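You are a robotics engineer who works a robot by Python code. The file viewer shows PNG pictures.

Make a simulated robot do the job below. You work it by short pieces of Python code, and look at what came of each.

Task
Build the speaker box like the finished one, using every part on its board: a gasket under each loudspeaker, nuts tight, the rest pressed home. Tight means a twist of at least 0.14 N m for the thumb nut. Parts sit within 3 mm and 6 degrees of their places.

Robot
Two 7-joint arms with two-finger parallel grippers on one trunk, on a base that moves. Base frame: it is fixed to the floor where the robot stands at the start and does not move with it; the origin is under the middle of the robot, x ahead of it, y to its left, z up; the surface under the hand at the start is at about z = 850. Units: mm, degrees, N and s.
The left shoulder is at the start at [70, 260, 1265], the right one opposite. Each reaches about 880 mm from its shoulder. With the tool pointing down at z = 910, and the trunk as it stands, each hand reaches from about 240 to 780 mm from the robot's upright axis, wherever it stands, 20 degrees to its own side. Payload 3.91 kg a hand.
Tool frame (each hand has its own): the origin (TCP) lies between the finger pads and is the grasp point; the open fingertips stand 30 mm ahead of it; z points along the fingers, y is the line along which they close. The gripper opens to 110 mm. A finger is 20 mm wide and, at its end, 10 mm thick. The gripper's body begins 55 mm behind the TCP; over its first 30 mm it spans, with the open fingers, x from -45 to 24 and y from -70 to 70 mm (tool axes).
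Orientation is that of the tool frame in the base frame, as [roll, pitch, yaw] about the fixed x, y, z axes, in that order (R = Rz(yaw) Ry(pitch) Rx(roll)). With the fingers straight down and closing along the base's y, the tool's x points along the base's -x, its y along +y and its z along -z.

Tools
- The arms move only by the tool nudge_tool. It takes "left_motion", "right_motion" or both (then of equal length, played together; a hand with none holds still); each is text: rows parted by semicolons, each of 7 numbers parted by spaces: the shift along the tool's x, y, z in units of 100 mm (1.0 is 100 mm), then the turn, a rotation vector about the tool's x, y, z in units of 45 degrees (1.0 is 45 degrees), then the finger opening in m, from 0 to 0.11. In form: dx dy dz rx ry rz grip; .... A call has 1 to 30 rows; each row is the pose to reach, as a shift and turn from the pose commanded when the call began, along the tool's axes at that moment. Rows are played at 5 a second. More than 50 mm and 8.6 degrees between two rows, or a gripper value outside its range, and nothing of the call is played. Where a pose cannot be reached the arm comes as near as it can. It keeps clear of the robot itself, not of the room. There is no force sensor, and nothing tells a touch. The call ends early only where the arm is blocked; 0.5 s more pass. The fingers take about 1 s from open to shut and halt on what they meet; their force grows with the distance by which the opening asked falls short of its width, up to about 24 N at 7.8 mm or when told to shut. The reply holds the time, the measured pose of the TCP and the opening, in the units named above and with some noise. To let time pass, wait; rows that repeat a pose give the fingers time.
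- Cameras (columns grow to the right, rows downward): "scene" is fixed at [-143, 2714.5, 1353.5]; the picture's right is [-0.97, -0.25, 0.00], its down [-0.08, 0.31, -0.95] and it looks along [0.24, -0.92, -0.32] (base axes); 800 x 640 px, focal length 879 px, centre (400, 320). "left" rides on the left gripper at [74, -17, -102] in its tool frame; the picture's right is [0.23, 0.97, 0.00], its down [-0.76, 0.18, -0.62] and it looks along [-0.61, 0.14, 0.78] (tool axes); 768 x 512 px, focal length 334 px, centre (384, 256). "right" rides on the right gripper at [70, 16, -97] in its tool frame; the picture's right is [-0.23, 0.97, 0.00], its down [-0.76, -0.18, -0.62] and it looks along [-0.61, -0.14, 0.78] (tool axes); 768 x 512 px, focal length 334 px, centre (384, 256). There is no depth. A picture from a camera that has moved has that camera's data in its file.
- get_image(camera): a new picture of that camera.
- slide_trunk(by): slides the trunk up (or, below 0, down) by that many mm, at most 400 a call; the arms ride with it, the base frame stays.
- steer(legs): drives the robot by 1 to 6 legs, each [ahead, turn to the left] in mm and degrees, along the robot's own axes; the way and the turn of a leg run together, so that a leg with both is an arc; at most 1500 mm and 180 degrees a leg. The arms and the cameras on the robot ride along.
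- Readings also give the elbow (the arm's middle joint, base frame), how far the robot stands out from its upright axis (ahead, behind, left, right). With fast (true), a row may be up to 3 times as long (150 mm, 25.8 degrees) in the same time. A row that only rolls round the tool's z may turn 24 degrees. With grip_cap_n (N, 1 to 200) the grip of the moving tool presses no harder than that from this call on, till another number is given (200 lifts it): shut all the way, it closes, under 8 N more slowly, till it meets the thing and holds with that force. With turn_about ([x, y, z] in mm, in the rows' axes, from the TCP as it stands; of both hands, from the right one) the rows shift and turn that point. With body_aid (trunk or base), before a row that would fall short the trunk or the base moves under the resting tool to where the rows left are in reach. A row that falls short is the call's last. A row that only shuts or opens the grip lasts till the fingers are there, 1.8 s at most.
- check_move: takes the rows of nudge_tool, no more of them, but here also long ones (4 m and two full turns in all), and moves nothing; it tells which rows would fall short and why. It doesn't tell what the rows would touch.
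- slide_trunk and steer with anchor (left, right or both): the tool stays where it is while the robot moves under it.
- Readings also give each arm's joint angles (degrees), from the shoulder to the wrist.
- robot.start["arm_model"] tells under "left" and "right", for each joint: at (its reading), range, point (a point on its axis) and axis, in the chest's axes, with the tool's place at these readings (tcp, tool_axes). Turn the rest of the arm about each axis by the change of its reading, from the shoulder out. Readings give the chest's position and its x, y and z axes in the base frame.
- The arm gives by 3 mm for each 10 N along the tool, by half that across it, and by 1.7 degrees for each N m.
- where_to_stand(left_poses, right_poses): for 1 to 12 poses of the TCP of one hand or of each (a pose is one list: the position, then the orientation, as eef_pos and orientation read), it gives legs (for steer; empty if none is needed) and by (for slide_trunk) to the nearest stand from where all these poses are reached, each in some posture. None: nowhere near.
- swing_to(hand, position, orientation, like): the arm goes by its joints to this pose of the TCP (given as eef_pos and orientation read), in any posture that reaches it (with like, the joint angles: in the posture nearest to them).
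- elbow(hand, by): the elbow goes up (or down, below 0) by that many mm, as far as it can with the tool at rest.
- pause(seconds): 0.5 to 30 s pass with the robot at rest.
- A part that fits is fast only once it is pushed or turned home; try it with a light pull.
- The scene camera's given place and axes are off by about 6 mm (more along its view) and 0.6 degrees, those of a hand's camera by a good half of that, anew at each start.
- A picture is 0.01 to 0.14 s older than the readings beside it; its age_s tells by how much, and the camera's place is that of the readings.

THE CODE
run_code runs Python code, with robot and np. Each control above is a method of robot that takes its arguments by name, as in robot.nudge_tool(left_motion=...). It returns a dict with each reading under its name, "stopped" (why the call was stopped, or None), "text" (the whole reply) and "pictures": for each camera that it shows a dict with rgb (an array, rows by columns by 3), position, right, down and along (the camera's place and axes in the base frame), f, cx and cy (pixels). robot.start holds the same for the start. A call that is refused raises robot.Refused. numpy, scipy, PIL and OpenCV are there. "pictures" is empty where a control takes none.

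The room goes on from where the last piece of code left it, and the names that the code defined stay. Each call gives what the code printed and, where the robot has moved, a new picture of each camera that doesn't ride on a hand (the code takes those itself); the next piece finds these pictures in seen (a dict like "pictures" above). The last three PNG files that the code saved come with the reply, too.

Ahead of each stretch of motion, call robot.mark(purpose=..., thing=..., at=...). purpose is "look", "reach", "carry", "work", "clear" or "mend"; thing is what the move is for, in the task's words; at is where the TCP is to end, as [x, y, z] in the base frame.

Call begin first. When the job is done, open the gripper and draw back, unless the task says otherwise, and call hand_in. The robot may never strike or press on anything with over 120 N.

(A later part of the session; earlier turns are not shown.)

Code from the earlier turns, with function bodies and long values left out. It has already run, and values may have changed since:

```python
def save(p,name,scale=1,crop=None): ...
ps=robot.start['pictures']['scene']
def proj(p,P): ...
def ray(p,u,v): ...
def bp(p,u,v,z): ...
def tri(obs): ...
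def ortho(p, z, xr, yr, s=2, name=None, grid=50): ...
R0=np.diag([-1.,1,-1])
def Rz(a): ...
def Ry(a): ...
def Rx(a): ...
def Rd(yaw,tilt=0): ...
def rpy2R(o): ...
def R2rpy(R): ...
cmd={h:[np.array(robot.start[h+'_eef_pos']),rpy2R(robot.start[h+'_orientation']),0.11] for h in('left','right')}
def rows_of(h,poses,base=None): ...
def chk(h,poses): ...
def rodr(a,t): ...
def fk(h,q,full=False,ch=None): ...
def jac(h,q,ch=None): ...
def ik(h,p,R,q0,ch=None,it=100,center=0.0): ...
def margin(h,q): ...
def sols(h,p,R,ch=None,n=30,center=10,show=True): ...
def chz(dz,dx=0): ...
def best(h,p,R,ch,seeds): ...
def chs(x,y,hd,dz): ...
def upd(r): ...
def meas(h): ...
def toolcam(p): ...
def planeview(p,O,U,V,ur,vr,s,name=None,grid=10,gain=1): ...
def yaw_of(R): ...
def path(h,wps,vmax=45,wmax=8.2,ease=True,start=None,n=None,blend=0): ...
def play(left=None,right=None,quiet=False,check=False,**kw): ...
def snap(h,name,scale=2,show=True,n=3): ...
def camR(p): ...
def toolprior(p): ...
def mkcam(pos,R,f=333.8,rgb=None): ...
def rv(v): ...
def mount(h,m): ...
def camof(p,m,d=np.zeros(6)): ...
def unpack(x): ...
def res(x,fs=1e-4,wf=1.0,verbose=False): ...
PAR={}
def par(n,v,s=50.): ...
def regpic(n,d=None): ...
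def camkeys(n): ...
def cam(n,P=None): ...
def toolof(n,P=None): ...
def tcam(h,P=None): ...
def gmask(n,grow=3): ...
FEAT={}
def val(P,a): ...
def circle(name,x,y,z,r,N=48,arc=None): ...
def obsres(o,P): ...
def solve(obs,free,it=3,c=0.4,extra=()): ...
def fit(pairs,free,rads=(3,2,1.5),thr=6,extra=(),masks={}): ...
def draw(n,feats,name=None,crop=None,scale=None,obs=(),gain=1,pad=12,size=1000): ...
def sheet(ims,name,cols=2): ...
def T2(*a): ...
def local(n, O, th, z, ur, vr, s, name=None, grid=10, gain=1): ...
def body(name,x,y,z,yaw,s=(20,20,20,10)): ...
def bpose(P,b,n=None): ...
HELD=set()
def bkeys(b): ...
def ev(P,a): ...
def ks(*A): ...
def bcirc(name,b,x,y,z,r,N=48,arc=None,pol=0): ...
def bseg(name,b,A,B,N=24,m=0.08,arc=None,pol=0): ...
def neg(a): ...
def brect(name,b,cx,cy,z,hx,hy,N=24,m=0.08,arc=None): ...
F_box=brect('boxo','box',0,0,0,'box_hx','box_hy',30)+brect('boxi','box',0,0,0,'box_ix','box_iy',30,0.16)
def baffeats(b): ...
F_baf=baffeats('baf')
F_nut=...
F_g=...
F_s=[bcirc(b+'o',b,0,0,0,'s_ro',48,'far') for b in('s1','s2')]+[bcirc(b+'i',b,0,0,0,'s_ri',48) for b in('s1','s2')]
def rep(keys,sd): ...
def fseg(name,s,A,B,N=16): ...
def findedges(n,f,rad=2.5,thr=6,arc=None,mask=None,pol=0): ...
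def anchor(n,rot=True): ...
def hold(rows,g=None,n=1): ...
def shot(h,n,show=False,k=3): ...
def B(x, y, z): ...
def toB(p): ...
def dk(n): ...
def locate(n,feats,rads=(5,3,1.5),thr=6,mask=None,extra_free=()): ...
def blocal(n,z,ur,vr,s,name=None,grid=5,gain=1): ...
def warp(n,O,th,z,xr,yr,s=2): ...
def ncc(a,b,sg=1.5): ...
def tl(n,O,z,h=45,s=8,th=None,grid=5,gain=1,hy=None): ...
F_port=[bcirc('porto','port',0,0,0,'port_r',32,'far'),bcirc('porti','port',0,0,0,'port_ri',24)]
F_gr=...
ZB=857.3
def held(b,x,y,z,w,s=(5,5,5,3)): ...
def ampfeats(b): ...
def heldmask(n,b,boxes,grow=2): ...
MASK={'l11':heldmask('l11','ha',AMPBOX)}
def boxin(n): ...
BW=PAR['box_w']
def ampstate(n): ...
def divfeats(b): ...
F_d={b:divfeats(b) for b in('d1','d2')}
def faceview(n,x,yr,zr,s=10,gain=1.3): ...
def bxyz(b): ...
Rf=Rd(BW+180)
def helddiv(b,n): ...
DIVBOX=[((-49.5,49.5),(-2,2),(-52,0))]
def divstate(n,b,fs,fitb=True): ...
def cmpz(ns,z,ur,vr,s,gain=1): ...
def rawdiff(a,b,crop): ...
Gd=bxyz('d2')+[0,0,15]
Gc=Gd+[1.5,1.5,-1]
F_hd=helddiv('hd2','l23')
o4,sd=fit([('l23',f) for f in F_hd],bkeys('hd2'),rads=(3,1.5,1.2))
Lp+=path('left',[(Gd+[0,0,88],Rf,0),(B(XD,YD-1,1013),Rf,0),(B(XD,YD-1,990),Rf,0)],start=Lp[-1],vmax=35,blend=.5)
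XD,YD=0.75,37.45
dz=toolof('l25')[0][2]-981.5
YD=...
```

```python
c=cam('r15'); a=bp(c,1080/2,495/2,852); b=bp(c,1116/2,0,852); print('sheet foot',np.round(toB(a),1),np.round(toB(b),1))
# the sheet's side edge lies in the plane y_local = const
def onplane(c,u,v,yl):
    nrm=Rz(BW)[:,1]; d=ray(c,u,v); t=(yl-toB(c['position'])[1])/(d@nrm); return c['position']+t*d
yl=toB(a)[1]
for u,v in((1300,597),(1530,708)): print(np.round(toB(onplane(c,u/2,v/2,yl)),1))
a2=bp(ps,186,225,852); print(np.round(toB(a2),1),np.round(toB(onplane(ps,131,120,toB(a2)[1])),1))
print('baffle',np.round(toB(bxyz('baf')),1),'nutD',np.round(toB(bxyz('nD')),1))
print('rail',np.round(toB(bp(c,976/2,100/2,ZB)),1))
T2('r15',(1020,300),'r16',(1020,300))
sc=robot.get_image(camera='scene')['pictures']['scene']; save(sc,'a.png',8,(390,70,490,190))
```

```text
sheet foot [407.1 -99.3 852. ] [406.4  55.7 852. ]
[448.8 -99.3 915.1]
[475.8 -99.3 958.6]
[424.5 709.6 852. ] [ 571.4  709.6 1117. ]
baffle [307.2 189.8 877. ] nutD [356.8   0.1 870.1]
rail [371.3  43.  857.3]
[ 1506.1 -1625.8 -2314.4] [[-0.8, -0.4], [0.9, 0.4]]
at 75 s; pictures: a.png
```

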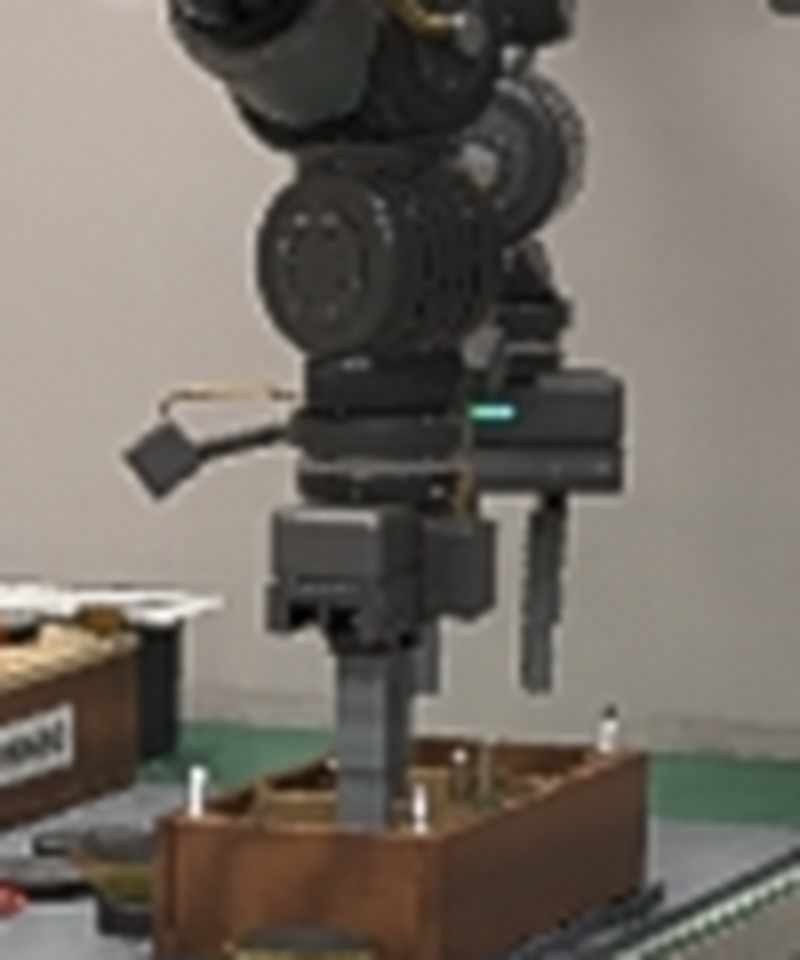

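```python
robot.mark(purpose='clear',thing='second divider',at=list(B(XD,YD,985)))
play([(B(XD,YD,931.5),Rf,0),(B(XD,YD,931.5),Rf,.012)])
Gf=bxyz('baf')+[0,0,17]; Rb=Rd(PAR['baf_w']+180)
Lp=[(B(XD,YD,942),Rf,.012)]
Lp+=path('left',[(B(XD,YD,985),Rf,.016),(Gf+[-25,-8,85],Rb,.104),(Gf+[0,0,60],Rb,.104),(Gf+[0,0,32],Rb,.104)],start=Lp[-1],vmax=40,blend=.55)
r=play(Lp+[(Gf,Rb,.104)],check=True)
if 'every row' in r['text']:
    robot.mark(purpose='reach',thing='front panel',at=list(Gf))
    play(Lp); shot('left','l27',True)
    obs=locate('l27',F_baf+F_g+F_s+['kLo']); print(toolof('l27')[0]-Gf)
```

```text
left t 76.1 pos [449.2  51.8 932.4] err [-0.5  0.4  0.9] rot err [-0.33 -0.15 -0.05] yaw 171.5 grip 12.3 q [95.3, 2.2, -113.8, 122.2, -67.0, -7.9, 18.8]
check: every row is in reach
left t 79.4 pos [775.9 155.4 925.9] err [ 0.6 -1.7 -0.1] rot err [-0.06 -0.4  -0.14] yaw 171.4 grip 103.9 q [90.5, -3.8, -136.2, 34.7, -59.5, 36.5, -49.9]
l27 d [ 0.47  1.41  0.94 -0.   -0.14 -0.02] sd [0.06 0.06 0.05 0.04 0.06 0.02] res 0.19 | box-local [308.42 189.41 927.63] yaw 179.80 tilt [ 0.4  -0.06] | vs cmd [ 1.13 -0.6   1.6 ]
[ 1.12834651 -0.60109126 33.60110411]
at 79 s; pictures: scene, l27.png
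```

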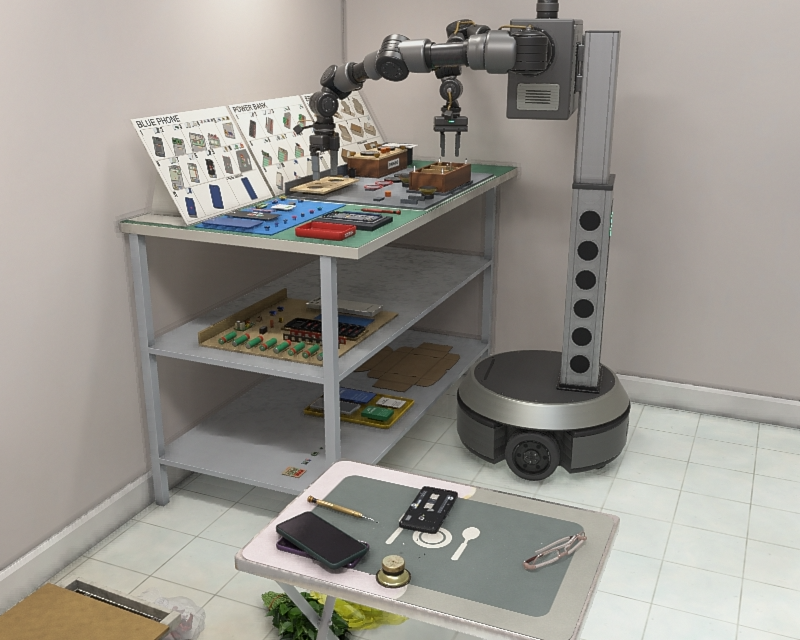

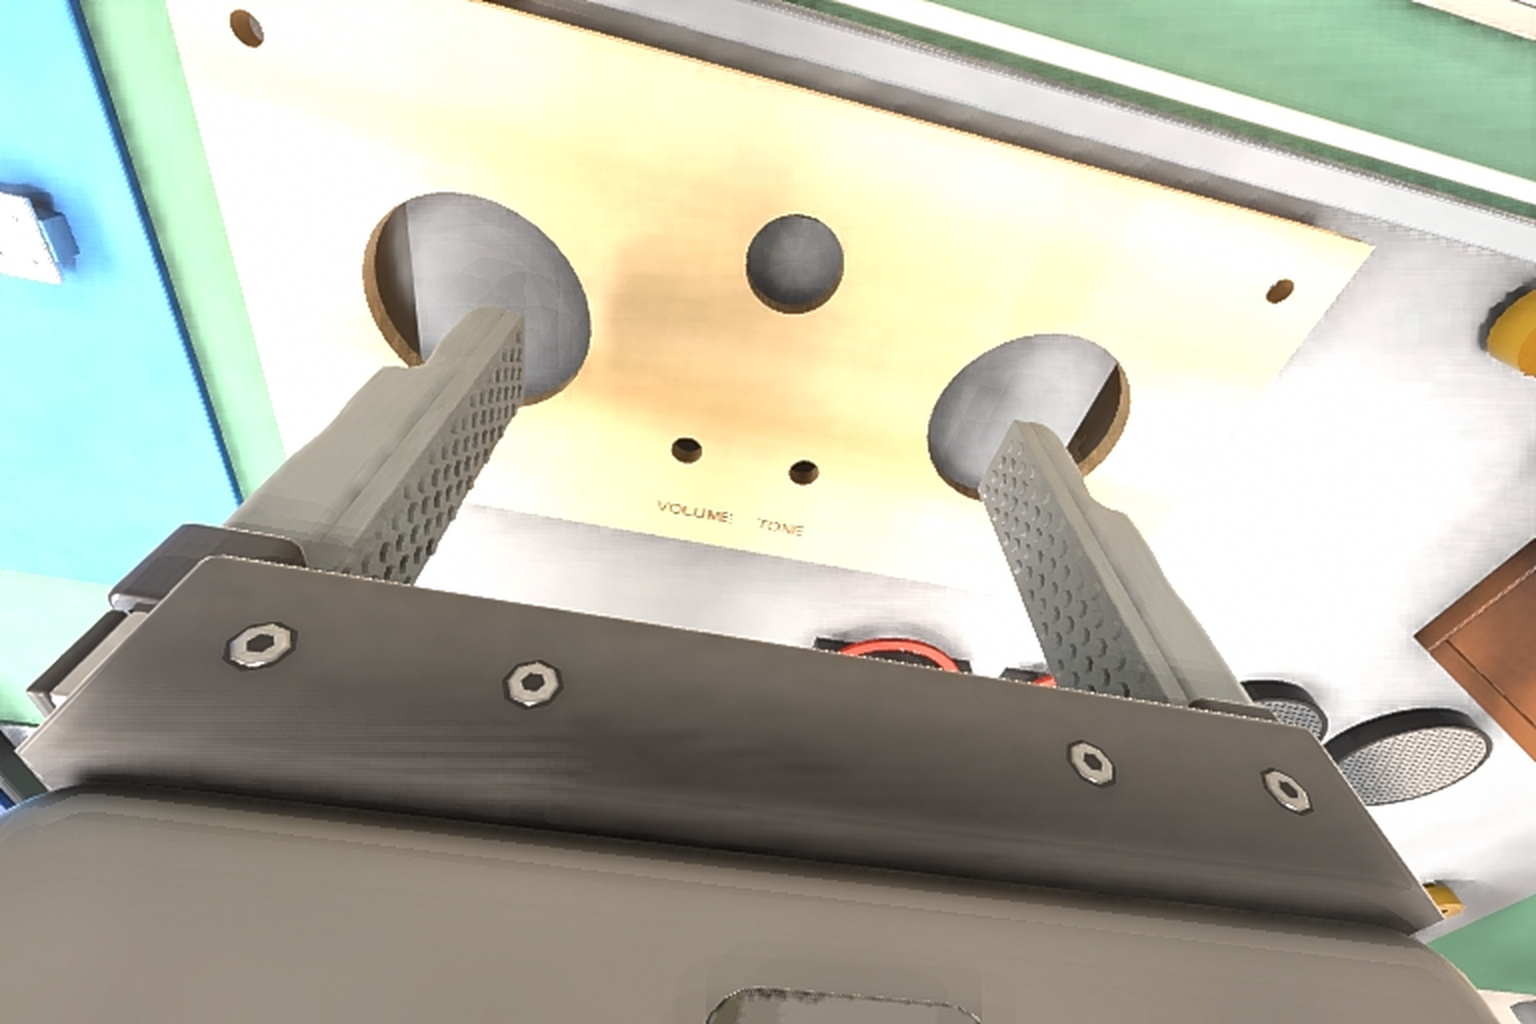

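```python
bk=['bf_sy','bf_sr','bf_px','bf_pr','bf_kx','bf_ky','bf_kr','bf_cx','bf_cy','bf_cr']
obs,sd=fit([(n,f) for n in('l0','l1','l2','l3','l4','l5','r0','r1','r15','r16','l27') for f in F_baf]+[('l27',f) for f in F_g+F_gr],bk+bkeys('baf')+dk('l27'),rads=(2,1.5,1.2)); rep(PAR,sd)
anchor('l27'); Gf=bxyz('baf')+[0,0,17]; Rb=Rd(PAR['baf_w']+180)
play([(Gf+[0,0,z],Rb,.103) for z in (24,12,4,0)]+[(Gf,Rb,.078)])
shot('left','l28',True)
obs=locate('l28',F_g+F_gr+['nDo','nDi']+F_port)
p,R=toolof('l28'); Ru=R@R0; v=Ru.T@(bxyz('baf')-p); print(v)
held('hf',*v,180,s=(2,2,1,1)); par('hf_rx',0,1); par('hf_ry',0,1); F_hf=baffeats('hf')
o4,sd=fit([('l28',f) for f in F_hf],bkeys('hf'),rads=(5,3,1.5,1.2)); rep(PAR,sd); print(np.median(np.abs(np.concatenate([o['r'] for o in o4]))))
```

```text
baf_x 775.30(0.05), baf_y 157.09(0.03), baf_z 877.05(0.07), baf_w -8.46(0.01), bf_sy 67.94(0.04), bf_sr 25.13(0.02), bf_px 25.95(0.05), bf_pr 10.76(0.03), bf_kx -27.01(0.06), bf_ky 15.94(0.05), bf_kr 3.93(0.03), bf_cx 44.90(0.06), bf_cy 107.03(0.04), bf_cr 2.75(0.02), l27_d0 0.70(0.12), l27_d1 1.43(0.05), l27_d2 1.08(0.06), l27_d3 -0.05(0.03), l27_d4 -0.02(0.05), l27_d5 0.01(0.02)
anchor left [ 1.36 -0.58  1.74] [-0.1  -0.27 -0.16]
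left t 81.3 pos [774.5 154.2 903. ] err [-0.8 -2.9  8.9] rot err [ 0.07 -0.21  0.16] yaw 171.7 grip 84.5 q [86.9, -5.6, -139.5, 30.0, -56.9, 38.9, -49.3]
l28 d [-0.08  0.08 -0.03  0.   -0.   -0.01] sd [0.47 0.53 0.43 0.07 0.09 0.07] res 0.05 | box-local [306.92 186.95 902.87] yaw 180.06 tilt [0.14 0.06] | vs cmd [-0.76 -2.77  8.82]
[ -0.28949015  -2.81609691 -25.82215056]
hf_x 0.69(0.04), hf_y -0.14(0.04), hf_z -26.98(0.08), hf_w 179.66(0.03), hf_rx -1.18(0.06), hf_ry 0.05(0.09)
0.3422605361386818
at 81 s; pictures: scene, l28.png
```

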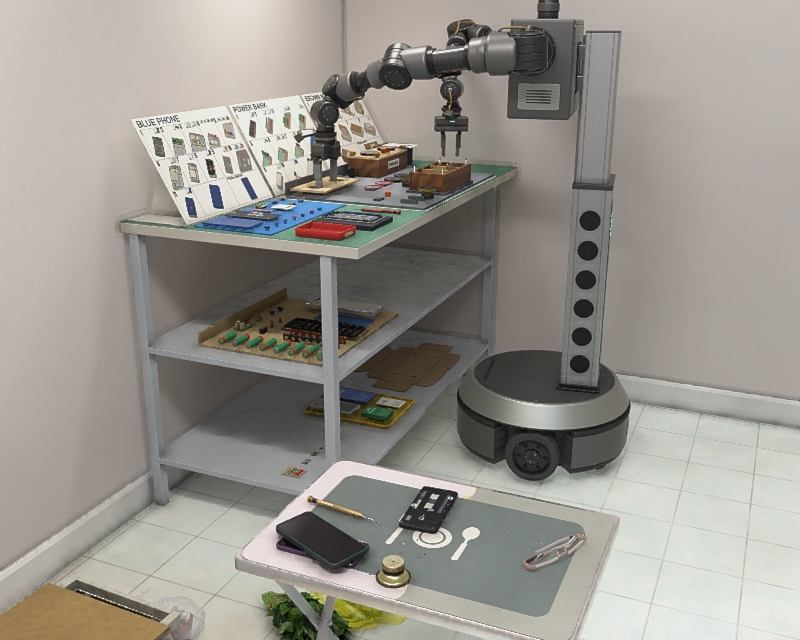

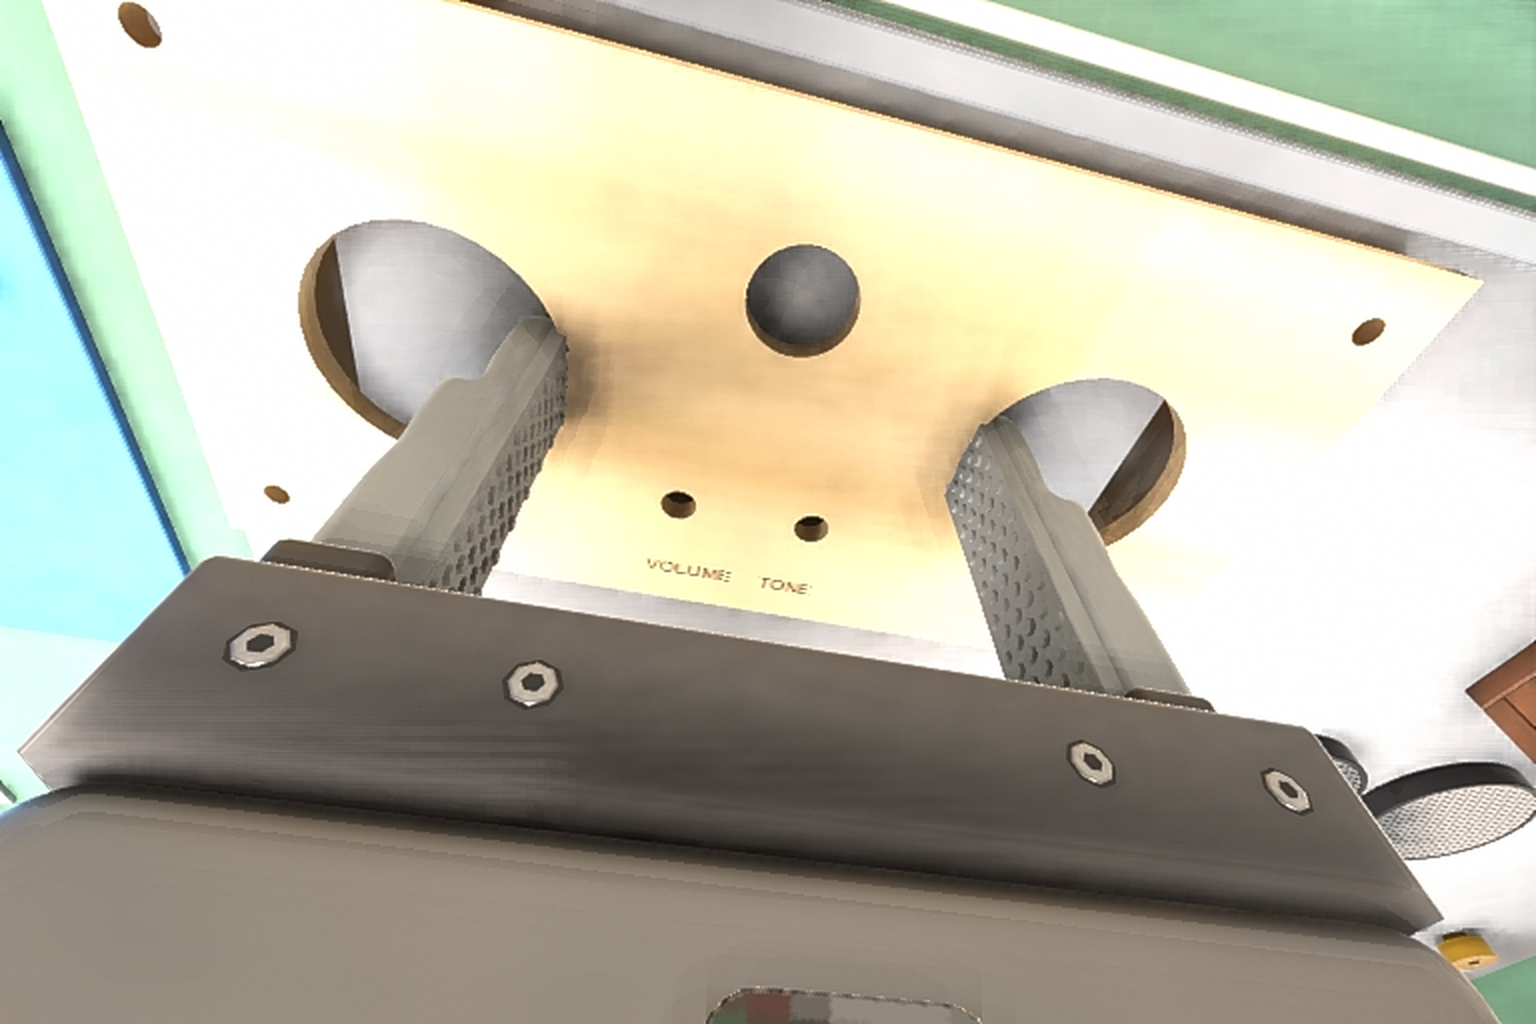

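```python
robot.mark(purpose='mend',thing='front panel: ease the fingertips off the stand',at=list(Gf+[0,0,9]))
play([(Gf+[-0.5,-1.5,8.5],Rb,.078)])
shot('left','l29'); obs=locate('l29',F_gr+['nAo','nAi'])
def hfit(n,rads=(4,2.5,1.5,1.2)):
    o4,sd=fit([(n,f) for f in F_hf],bkeys('hf'),rads=rads); rep(PAR,sd); print('res',np.median(np.abs(np.concatenate([o['r'] for o in o4]))),[(o['f'][3:],round(float(np.median(o['r'])),2)) for o in o4]); return o4
o4=hfit('l29')
def hview(n,b,z,ur,vr,s,grid=5,gain=1):
    o,R=bpose(PAR,b,n); return planeview(cam(n),o+R[:,2]*z,-R[:,1],-R[:,0],ur,vr,s,grid=grid,gain=gain)
sheet([hview('l29','hf',z,(-125,125),(-62,62),6,grid=10) for z in(0,-6)],'a.png',1)
```

```text
left t 81.9 pos [773.4 156.4 902.6] err [-1.4  0.8  0. ] rot err [ 0.08 -0.11  0.26] yaw 171.8 grip 84.5 q [87.5, -4.9, -138.0, 31.8, -57.6, 37.2, -49.4]
l29 d [-0.17 -0.07  0.4  -0.05  0.02 -0.01] sd [0.47 0.53 0.42 0.07 0.09 0.07] res 0.07 | box-local [305.79 188.72 902.4 ] yaw 180.11 tilt [0.03 0.05] | vs cmd [-1.11  0.65 -0.15]
hf_x -0.06(0.05), hf_y 0.07(0.03), hf_z -25.26(0.09), hf_w 180.10(0.04), hf_rx -0.23(0.07), hf_ry -0.17(0.07)
res 0.21272492600671433 [('s1', 0.01), ('s2', -0.26), ('p', 0.2), ('k1', 0.14), ('k2', 0.11), ('c0', 0.1), ('c1', -0.73), ('c2', 0.0)]
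at 82 s; pictures: scene, a.png
```

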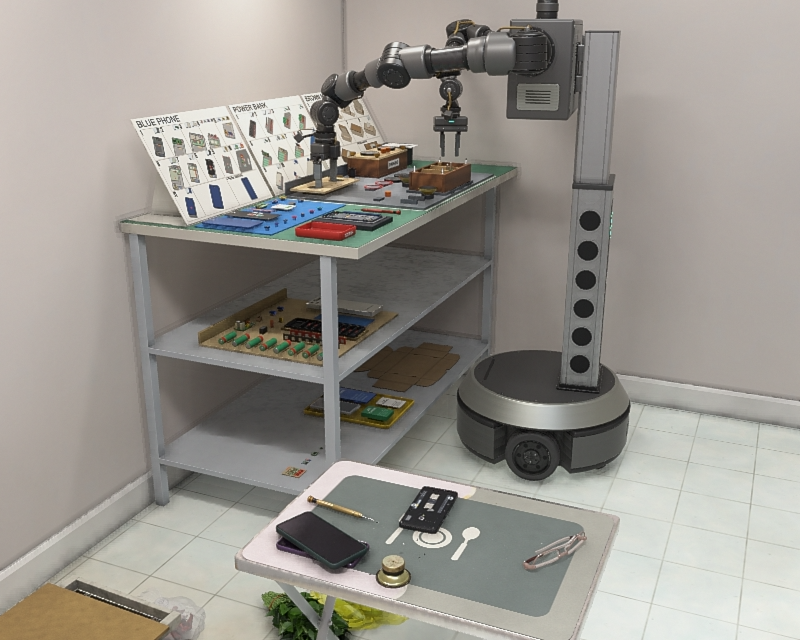

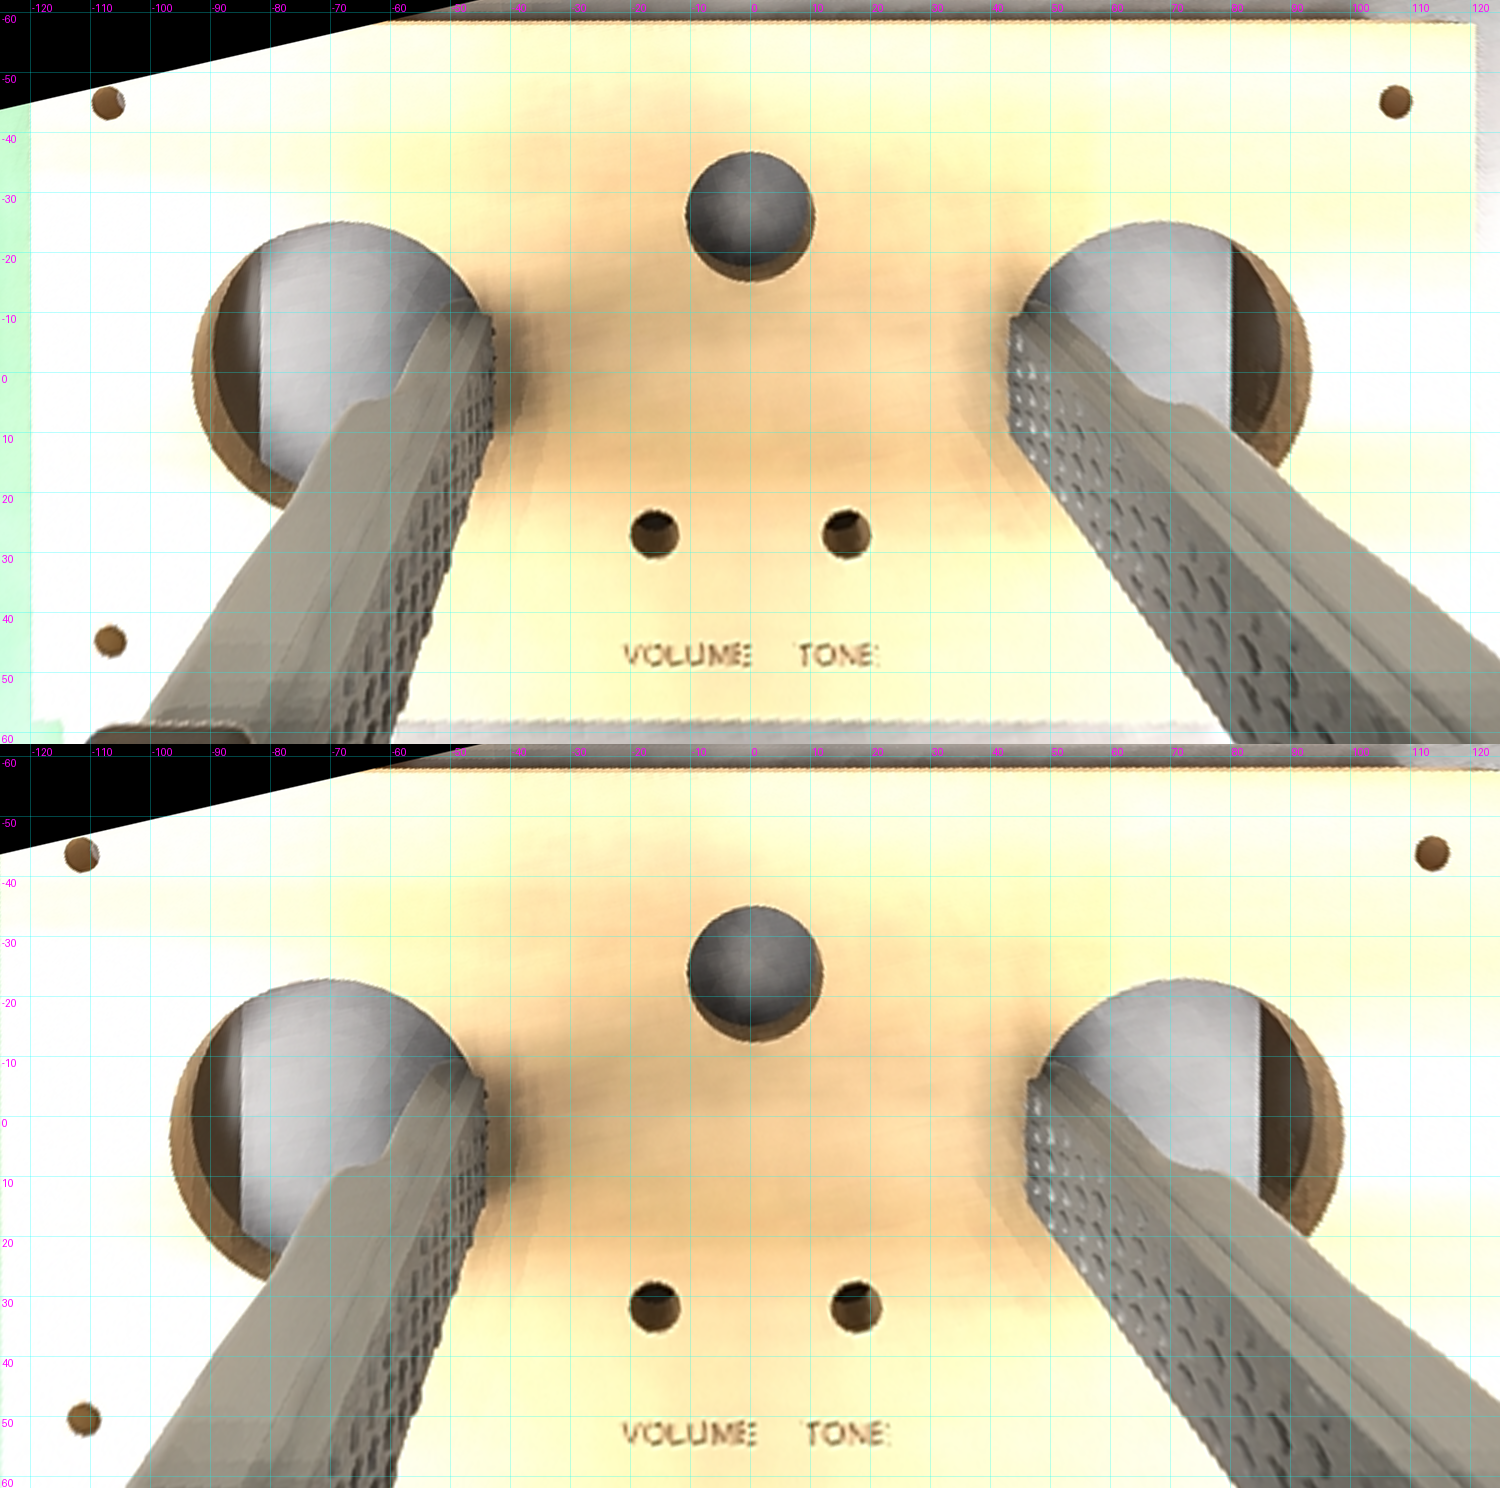

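```python
anchor('l29')
gf=.078; p0=cmd['left'][0].copy(); Rf=Rd(BW+180-0.1)
Lp=[(p0+[0,0,4],Rb,gf),(p0+[-1,0,16],Rb,gf)]
Lp+=path('left',[(p0+[-12,-3,75],Rb,gf),(B(20,8,988),Rf,gf),(B(0,0,982),Rf,gf),(B(0,0,970),Rf,gf)],start=Lp[-1],vmax=32,blend=.7)
print(np.round([toB(l[0]) for l in Lp]))
robot.mark(purpose='carry',thing='front panel',at=list(B(0,0,970)))
play(Lp)
shot('left','l30',True)
```

```text
anchor left [-1.11  0.65 -0.15] [ 0.05 -0.03  0.12]
[[306. 189. 906.]
 [305. 189. 918.]
 [302. 187. 934.]
 [296. 184. 963.]
 [279. 174. 977.]
 [254. 158. 979.]
 [227. 141. 980.]
 [201. 124. 981.]
 [175. 108. 982.]
 [149.  91. 983.]
 [123.  74. 984.]
 [ 97.  57. 985.]
 [ 71.  41. 986.]
 [ 45.  24. 987.]
 [ 18.   8. 986.]
 [  2.   1. 979.]
 [  0.   0. 970.]]
left t 85.7 pos [442.1  13.4 969. ] err [-1.4 -1.1 -1. ] rot err [ 0.08 -0.11  0.35] yaw 171.8 grip 84.5 q [98.2, -2.5, -107.1, 120.8, -70.9, -1.8, 23.4]
at 86 s; pictures: scene, l30.png
```

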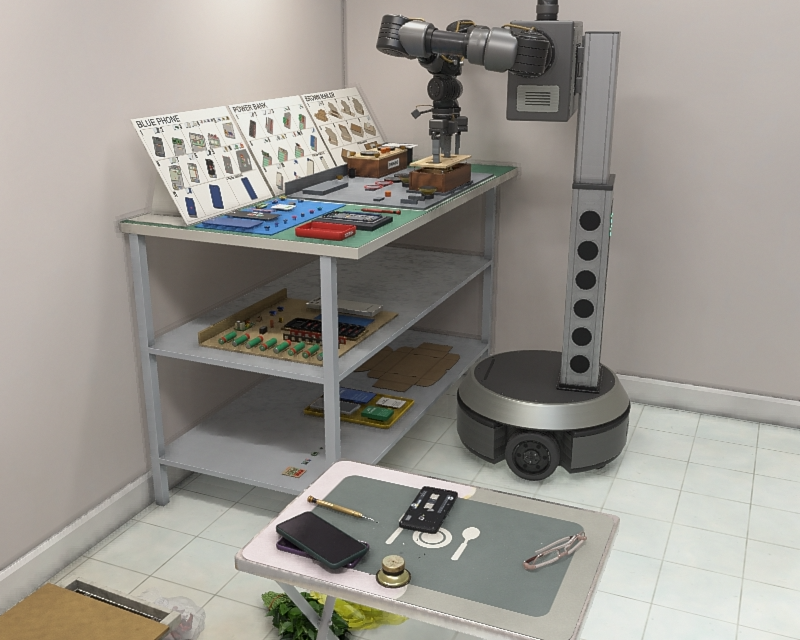

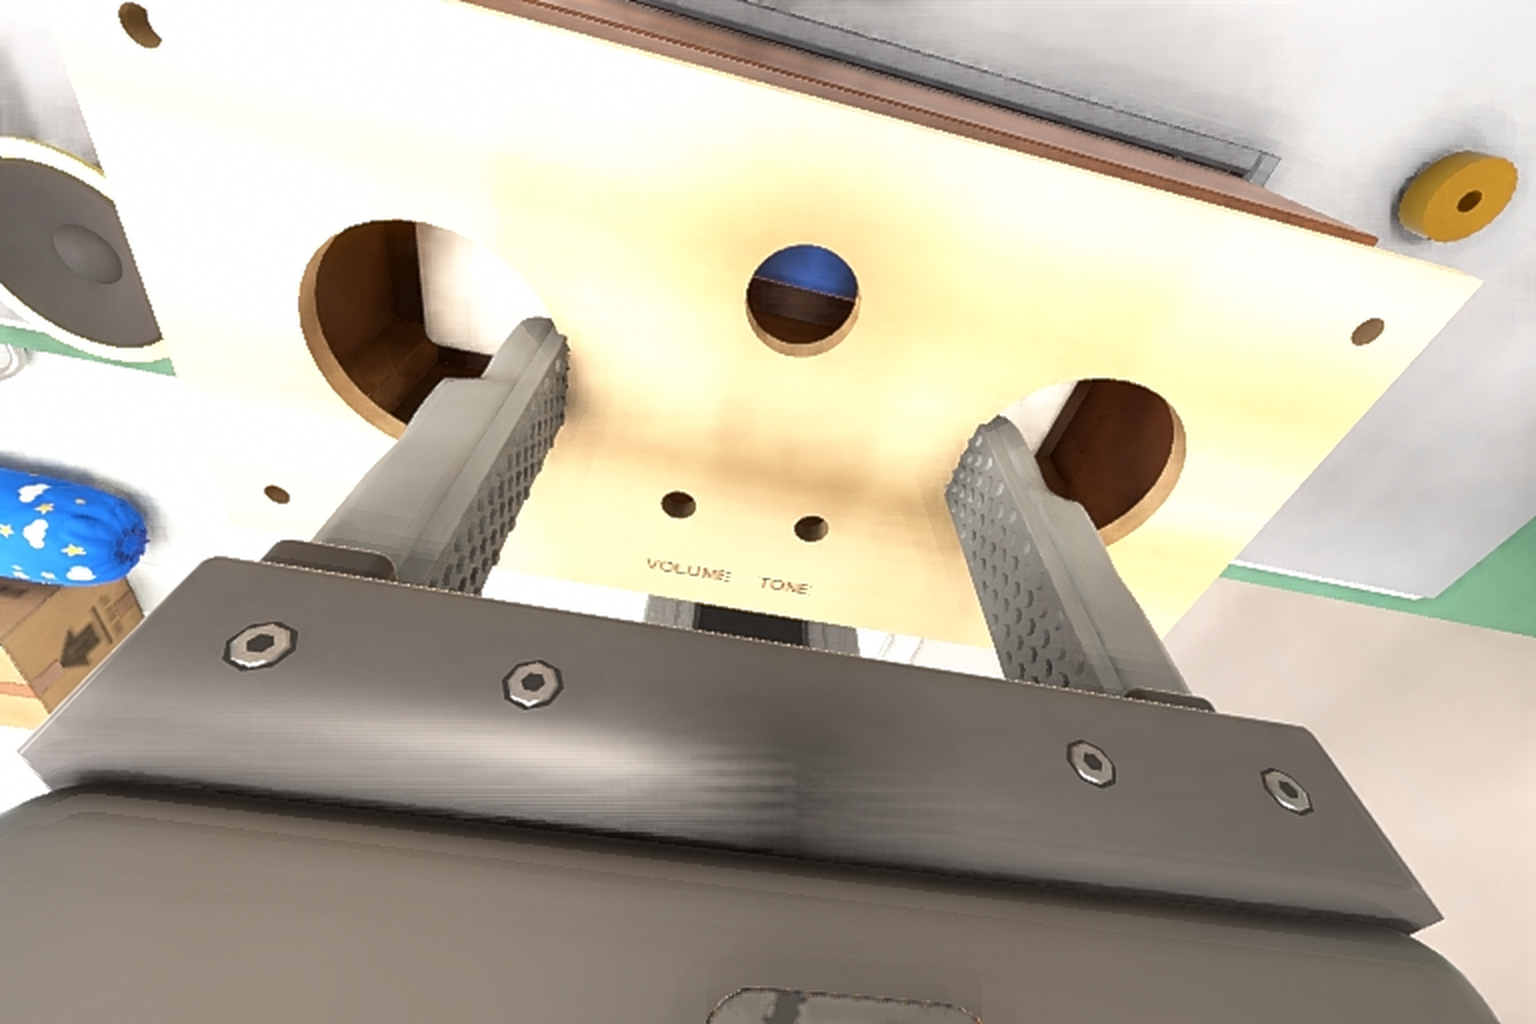

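```python
# studs: silhouette lines + tip circle
def cylsil(name,b,x,y,z0,z1,r,side,N=8):
    t=np.linspace(0.05,0.95,N)
    def fn(P,n):
        o,R=bpose(P,b,n); c=cam(n,P)['position']; a=o+R@np.array([ev(P,x),ev(P,y),0.]); v=R.T@(a-c); D=np.hypot(v[0],v[1]); u=np.array([v[0],v[1],0])/D; w=np.array([-u[1],u[0],0])*side
        rr=ev(P,r); s=rr/D; off=rr*(w*np.sqrt(1-s*s)-u*s); zz=ev(P,z0)+(ev(P,z1)-ev(P,z0))*t
        return a+(off+np.outer(zz,[0,0,1]))@R.T,np.tile(R[:,2],(N,1))
    FEAT[name]=dict(keys=bkeys(b)+ks(x,y,r),fn=fn,tool=b in HELD); return name
F_st=[]
for i,(sx,sy) in enumerate(((1,1),(1,-1),(-1,1),(-1,-1))):
    par('st%d_x'%i,45*sx,0.5); par('st%d_y'%i,107*sy,0.5)
    F_st+=[cylsil('st%d%s'%(i,'ab'[k]),'box','st%d_x'%i,'st%d_y'%i,2,13,'st_r',s) for k,s in enumerate((1,-1))]
for n in('l16','l17'): MASK[n]=heldmask(n,'hd1',DIVBOX)
for n in('l24','l25'): MASK[n]=heldmask(n,'hd2',DIVBOX)
BAFBOX=[((-58,58),(-120,120),(-6,0))]
par('bf_hx',58,.5); par('bf_hy',120,.5)
F_hfe=brect('hfe','hf',0,0,0,'bf_hx','bf_hy',24,0.05)
o4=hfit('l30'); 
o4,sd=fit([(n,f) for n in('l29','l30') for f in F_hf]+[('l30',f) for f in F_hfe],bkeys('hf')+['bf_hx','bf_hy'],rads=(2,1.5,1.2)); rep(PAR,sd); print([(o['f'],round(float(np.median(np.abs(o['r']))),2)) for o in o4])
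MASK['l30']=heldmask('l30','hf',BAFBOX,1)
locate('l30',['boxo0']+F_s+F_nut,mask=MASK['l30'],rads=(6,4,2,1.5))
G3=['l16','l17','l24','l25','l11','l14','l22','r18','l5','l2','l6','r5','l1','r1','l8','r3','r4','r22','l30']
pairs=[(n,f) for n in G3 for f in F_box+F_s+F_nut+(F_st if n in('l16','l17','l24','l25','l11','r18','l5','l2') else []) if not(n=='r18' and f in('boxo2','boxi2','nAo','nAi'))]
free=[k for f in set(f for n,f in pairs) for k in FEAT[f]['keys'] if not(k.endswith('_w') and not k.startswith('box')) and not k.startswith(('nD','nB'))]+[k for n in G3 for k in dk(n)]
free=[k for k in free if k not in('box_x','box_y','box_z','box_w')]
obs,sd=fit(pairs,free,rads=(1.5,1.2),masks=MASK); rep([k for k in PAR if '_d' not in k or k.startswith('l30')],sd)
print([(o['f'],round(float(np.median(np.abs(o['r']))),2),len(o['r'])) for o in obs if o['n']=='l30'])
def bafstate(n):
    o,R=bpose(PAR,'hf',n); print('panel',np.round(toB(o),2),'yaw %.2f'%(np.degrees(np.arctan2(R[1,0],R[0,0]))-BW))
    for i,(sx,sy) in enumerate(((1,1),(1,-1),(-1,1),(-1,-1))):
        h=toB(o+R@[sx*44.95,sy*107,-6]); print('  hole',i,np.round(h[:2]-[PAR['st%d_x'%i],PAR['st%d_y'%i]],2),'bottom z %.1f'%h[2])
bafstate('l30')
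draw('l30',['boxo0']+F_s+F_nut+F_hf+F_hfe,'a.png',crop=(0,0,768,360),scale=2)
```

```text
hf_x -0.14(0.02), hf_y 0.08(0.03), hf_z -25.10(0.03), hf_w 180.23(0.02), hf_rx -0.04(0.03), hf_ry -0.14(0.06)
res 0.11654810819154944 [('s1', 0.07), ('s2', 0.08), ('p', 0.07), ('k1', 0.04), ('k2', 0.19), ('c0', -0.01), ('c1', -0.07), ('c2', -0.29)]
hf_x -0.16(0.02), hf_y 0.08(0.02), hf_z -25.07(0.02), hf_w 180.21(0.01), hf_rx -0.03(0.02), hf_ry -0.13(0.03), bf_hx 57.91(0.04), bf_hy 120.08(0.04)
[('hf_s1', 0.15), ('hf_s2', 0.08), ('hf_p', 0.13), ('hf_k1', 0.09), ('hf_k2', 0.17), ('hf_c0', 0.07), ('hf_c1', 0.08), ('hf_c2', 0.24), ('hf_s1', 0.11), ('hf_s2', 0.06), ('hf_p', 0.1), ('hf_k1', 0.08), ('hf_k2', 0.19), ('hf_c0', 0.14), ('hf_c1', 0.19), ('hf_c2', 0.32), ('hfe0', 0.11), ('hfe1', 0.12), ('hfe2', 0.26), ('hfe3', 0.1)]
l30 d [ 0.13  0.19  1.02 -0.02  0.08 -0.07] sd [0.08 0.24 0.07 0.05 0.06 0.02] res 0.19 | box-local [ -0.92  -1.   969.34] yaw 180.07 tilt [-0.04  0.08] | vs cmd [-1.06 -0.86 -0.66]
box_hx 57.78(0.03), box_hy 119.78(0.05), box_ix 50.23(0.03), box_iy 112.19(0.05), nut_r 10.69(0.02), nut_ri 2.70(0.02), nA_x 409.11(0.06), nA_y -162.67(0.08), nA_z 869.59(0.09), nC_x 483.29(0.04), nC_y -173.70(0.07), nC_z 869.61(0.09), s_ro 29.02(0.02), s_ri 24.80(0.02), s1_x 441.94(0.04), s1_y 199.84(0.09), s1_z 888.02(0.05), s2_x 547.70(0.05), s2_y 25.33(0.06), s2_z 887.92(0.08), st_r 2.45(0.01), l30_d0 0.06(0.09), l30_d1 0.23(0.24), l30_d2 0.84(0.09), l30_d3 -0.05(0.05), l30_d4 0.02(0.07), l30_d5 -0.07(0.02), st0_x 45.24(0.15), st0_y 106.87(0.27), st1_x 44.77(0.05), st1_y -107.33(0.13), st2_x -44.58(0.08), st2_y 106.80(0.07), st3_x -45.14(0.17), st3_y -107.00(0.19)
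[('boxo0', 0.26, 23), ('s1o', 0.19, 10), ('s1i', 0.33, 19), ('nCo', 0.05, 13), ('nCi', 0.05, 12)]
panel [ -0.84  -1.03 944.09] yaw 0.28
  hole 0 [-1.67 -0.67] bottom z 938.2
  hole 1 [-0.15 -0.47] bottom z 937.8
  hole 2 [-1.75 -1.04] bottom z 938.3
  hole 3 [-0.13 -1.24] bottom z 938.0
at 86 s; pictures: a.png
```

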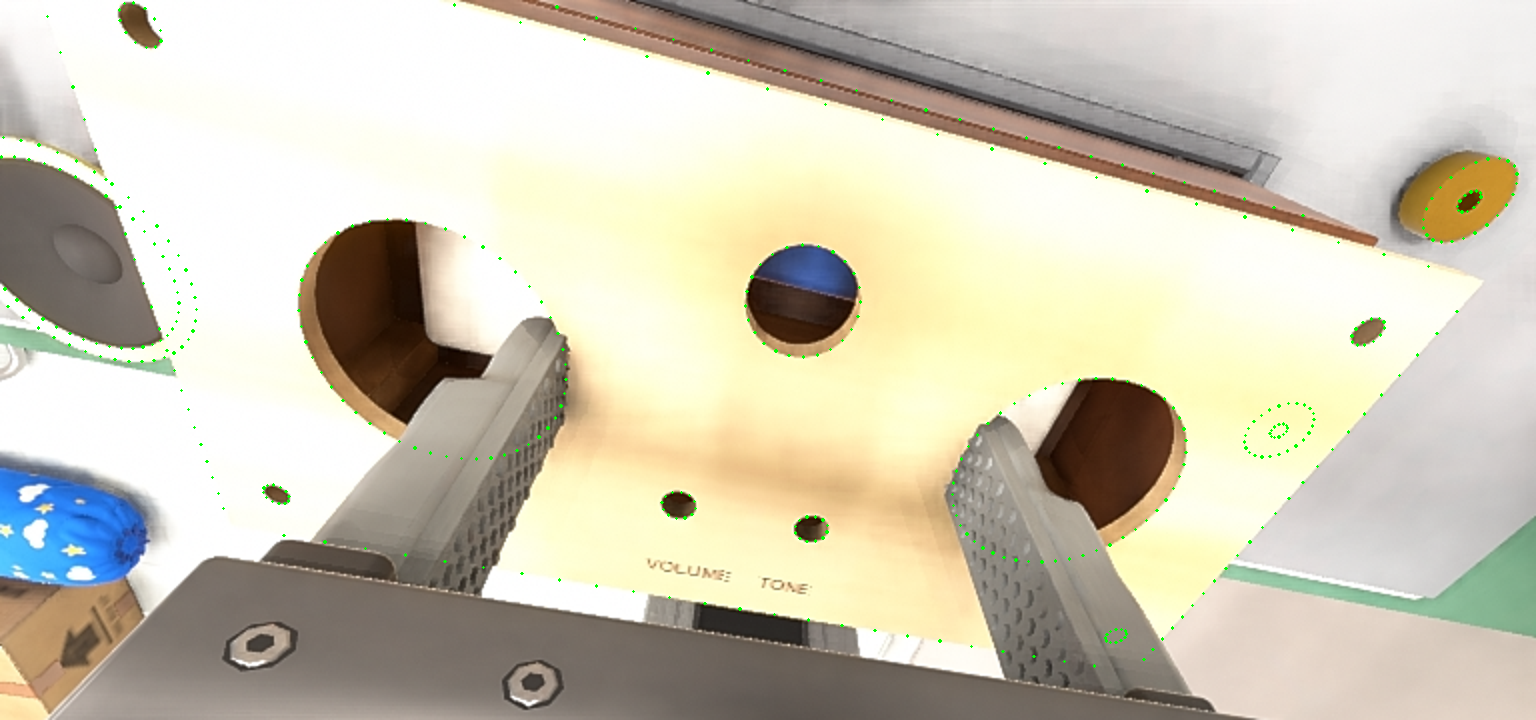

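```python
anchor('l30')
def bafgo(n,zb,k=1.0):
    # hand pose that puts the panel's holes on the studs, bottom at zb
    p,R=toolof(n); o,Rp=bpose(PAR,'hf',n); Rt=Rz(BW-0.06); ot=B(0.05,-0.1,zb+6)
    Rn=Rt@Rp.T@R; return ot+Rt@Rp.T@(p-o),Rn
pt,Rt=bafgo('l30',936.0); print(toB(pt),yaw_of(Rt)-BW)
play([(pt+[0,0,0.8],Rt,gf),(pt,Rt,gf)])
def bafshot(n):
    shot('left',n); MASK[n]=heldmask(n,'hf',BAFBOX,1); locate(n,['boxo0']+F_s+F_nut,mask=MASK[n],rads=(6,4,2,1.5))
    o4,sd=fit([(n,f) for f in F_hf+F_hfe],bkeys('hf'),rads=(2,1.5,1.2)); rep(PAR,sd); bafstate(n)
bafshot('l31')
```

```text
anchor left [-1.13 -0.82 -0.84] [ 0.05 -0.02  0.17]
[ -0.16449857  -0.005621   967.07208453] 179.72590276635577
left t 86.3 pos [443.4  15.6 967.7] err [0.1 1.1 0.6] rot err [-0.49 -0.1  -0.08] yaw 171.2 grip 84.5 q [98.0, -1.9, -107.3, 121.0, -70.6, -2.4, 22.5]
l31 d [ 0.18  0.44  0.24  0.03  0.08 -0.04] sd [0.08 0.23 0.06 0.05 0.06 0.02] res 0.16 | box-local [ -0.     1.01 968.14] yaw 179.61 tilt [ 0.1 -0.5] | vs cmd [0.31 0.98 1.07]
hf_x -0.14(0.02), hf_y 0.07(0.03), hf_z -25.08(0.02), hf_w 180.22(0.02), hf_rx -0.03(0.02), hf_ry -0.14(0.04)
panel [  0.21   0.73 943.07] yaw -0.17
  hole 0 [0.25 0.68] bottom z 936.3
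  hole 1 [0.07 0.88] bottom z 937.9
  hole 2 [0.16 1.01] bottom z 936.2
  hole 3 [0.08 0.82] bottom z 937.9
at 86 s; pictures: scene
```

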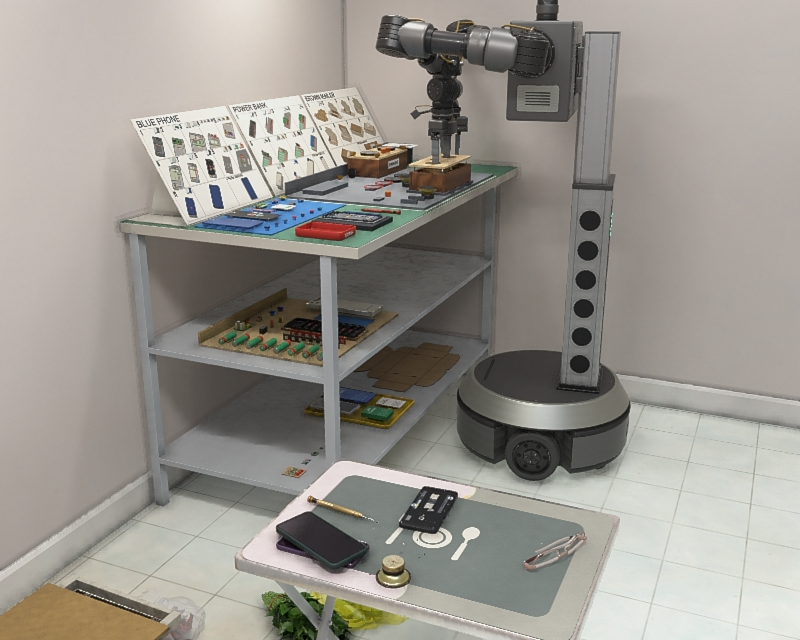

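```python
pt2=pt+Rz(BW)@[-0.1,-0.45,0]
robot.mark(purpose='work',thing='front panel: lower onto the studs',at=list(pt2+[0,0,-17.5]))
play([(pt2+[0,0,z],Rt,gf) for z in (-1.5,-3.5,-6)])
bafshot('l32')
draw('l32',[],'a.png',crop=(0,0,768,360),scale=2)
```

```text
left t 87.3 pos [442.9  15.1 962. ] err [-0.3  1.   0.9] rot err [-0.39 -0.11 -0.08] yaw 171.2 grip 84.5 q [97.2, -2.0, -107.8, 120.5, -70.5, -3.1, 22.1]
l32 d [ 0.81 -0.62  0.52  0.04  0.04  0.02] sd [0.08 0.24 0.06 0.06 0.07 0.02] res 0.10 | box-local [  0.43   0.29 962.  ] yaw 179.64 tilt [ 0.09 -0.36] | vs cmd [0.8  0.63 0.93]
hf_x -0.13(0.02), hf_y 0.08(0.03), hf_z -25.09(0.02), hf_w 180.23(0.02), hf_rx -0.03(0.02), hf_ry -0.15(0.04)
panel [  0.63   0.06 936.91] yaw -0.14
  hole 0 [0.59 0.05] bottom z 930.3
  hole 1 [0.55 0.25] bottom z 931.5
  hole 2 [0.51 0.33] bottom z 930.3
  hole 3 [0.56 0.13] bottom z 931.5
at 87 s; pictures: scene, a.png
```

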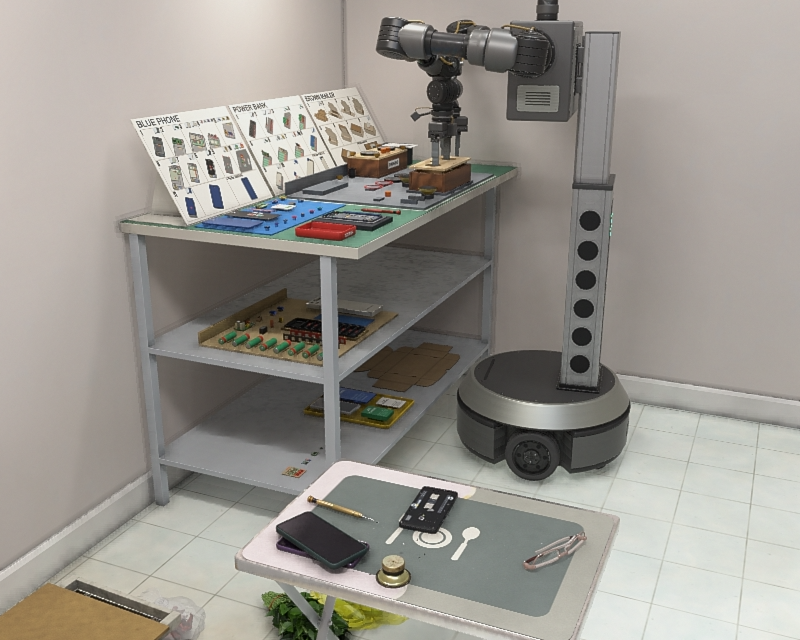

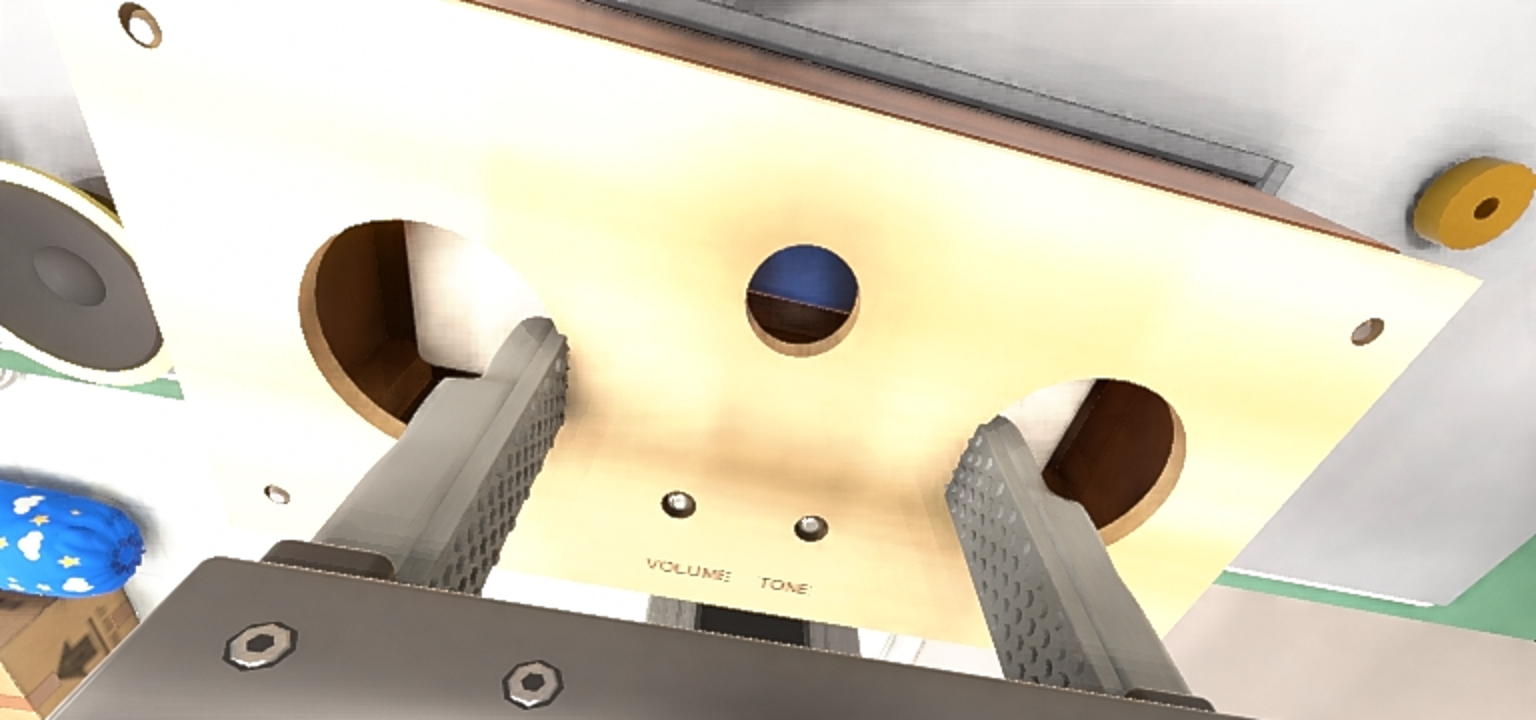

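```python
pt3=pt2+Rz(BW)@[-0.4,-0.1,0]
robot.mark(purpose='work',thing='front panel: press home',at=list(B(0,0,949.6)))
play([(np.r_[pt3[:2],z],Rt,gf) for z in (957.5,953,949,946,944)])
bafshot('l33')
draw('l33',[],'a.png',crop=(0,0,768,360),scale=2)
```

```text
left t 88.4 pos [443.3  14.6 950.1] err [0.6 0.6 6.1] rot err [-0.29 -0.13 -0.08] yaw 171.2 grip 84.5 q [95.7, -2.5, -109.0, 119.3, -70.3, -4.5, 21.3]
l33 d [0.03 0.4  0.22 0.11 0.07 0.02] sd [0.1  0.25 0.05 0.06 0.07 0.03] res 0.12 | box-local [  0.16  -0.01 949.92] yaw 179.64 tilt [ 0.2  -0.15] | vs cmd [0.89 0.41 5.92]
hf_x -0.14(0.02), hf_y 0.07(0.03), hf_z -24.98(0.03), hf_w 180.21(0.02), hf_rx -0.15(0.02), hf_ry -0.29(0.05)
panel [  0.39  -0.14 924.94] yaw -0.16
  hole 0 [ 0.39 -0.12] bottom z 919.0
  hole 1 [0.27 0.07] bottom z 918.8
  hole 2 [0.3  0.19] bottom z 919.1
  hole 3 [ 0.28 -0.01] bottom z 918.9
at 88 s; pictures: scene, a.png
```

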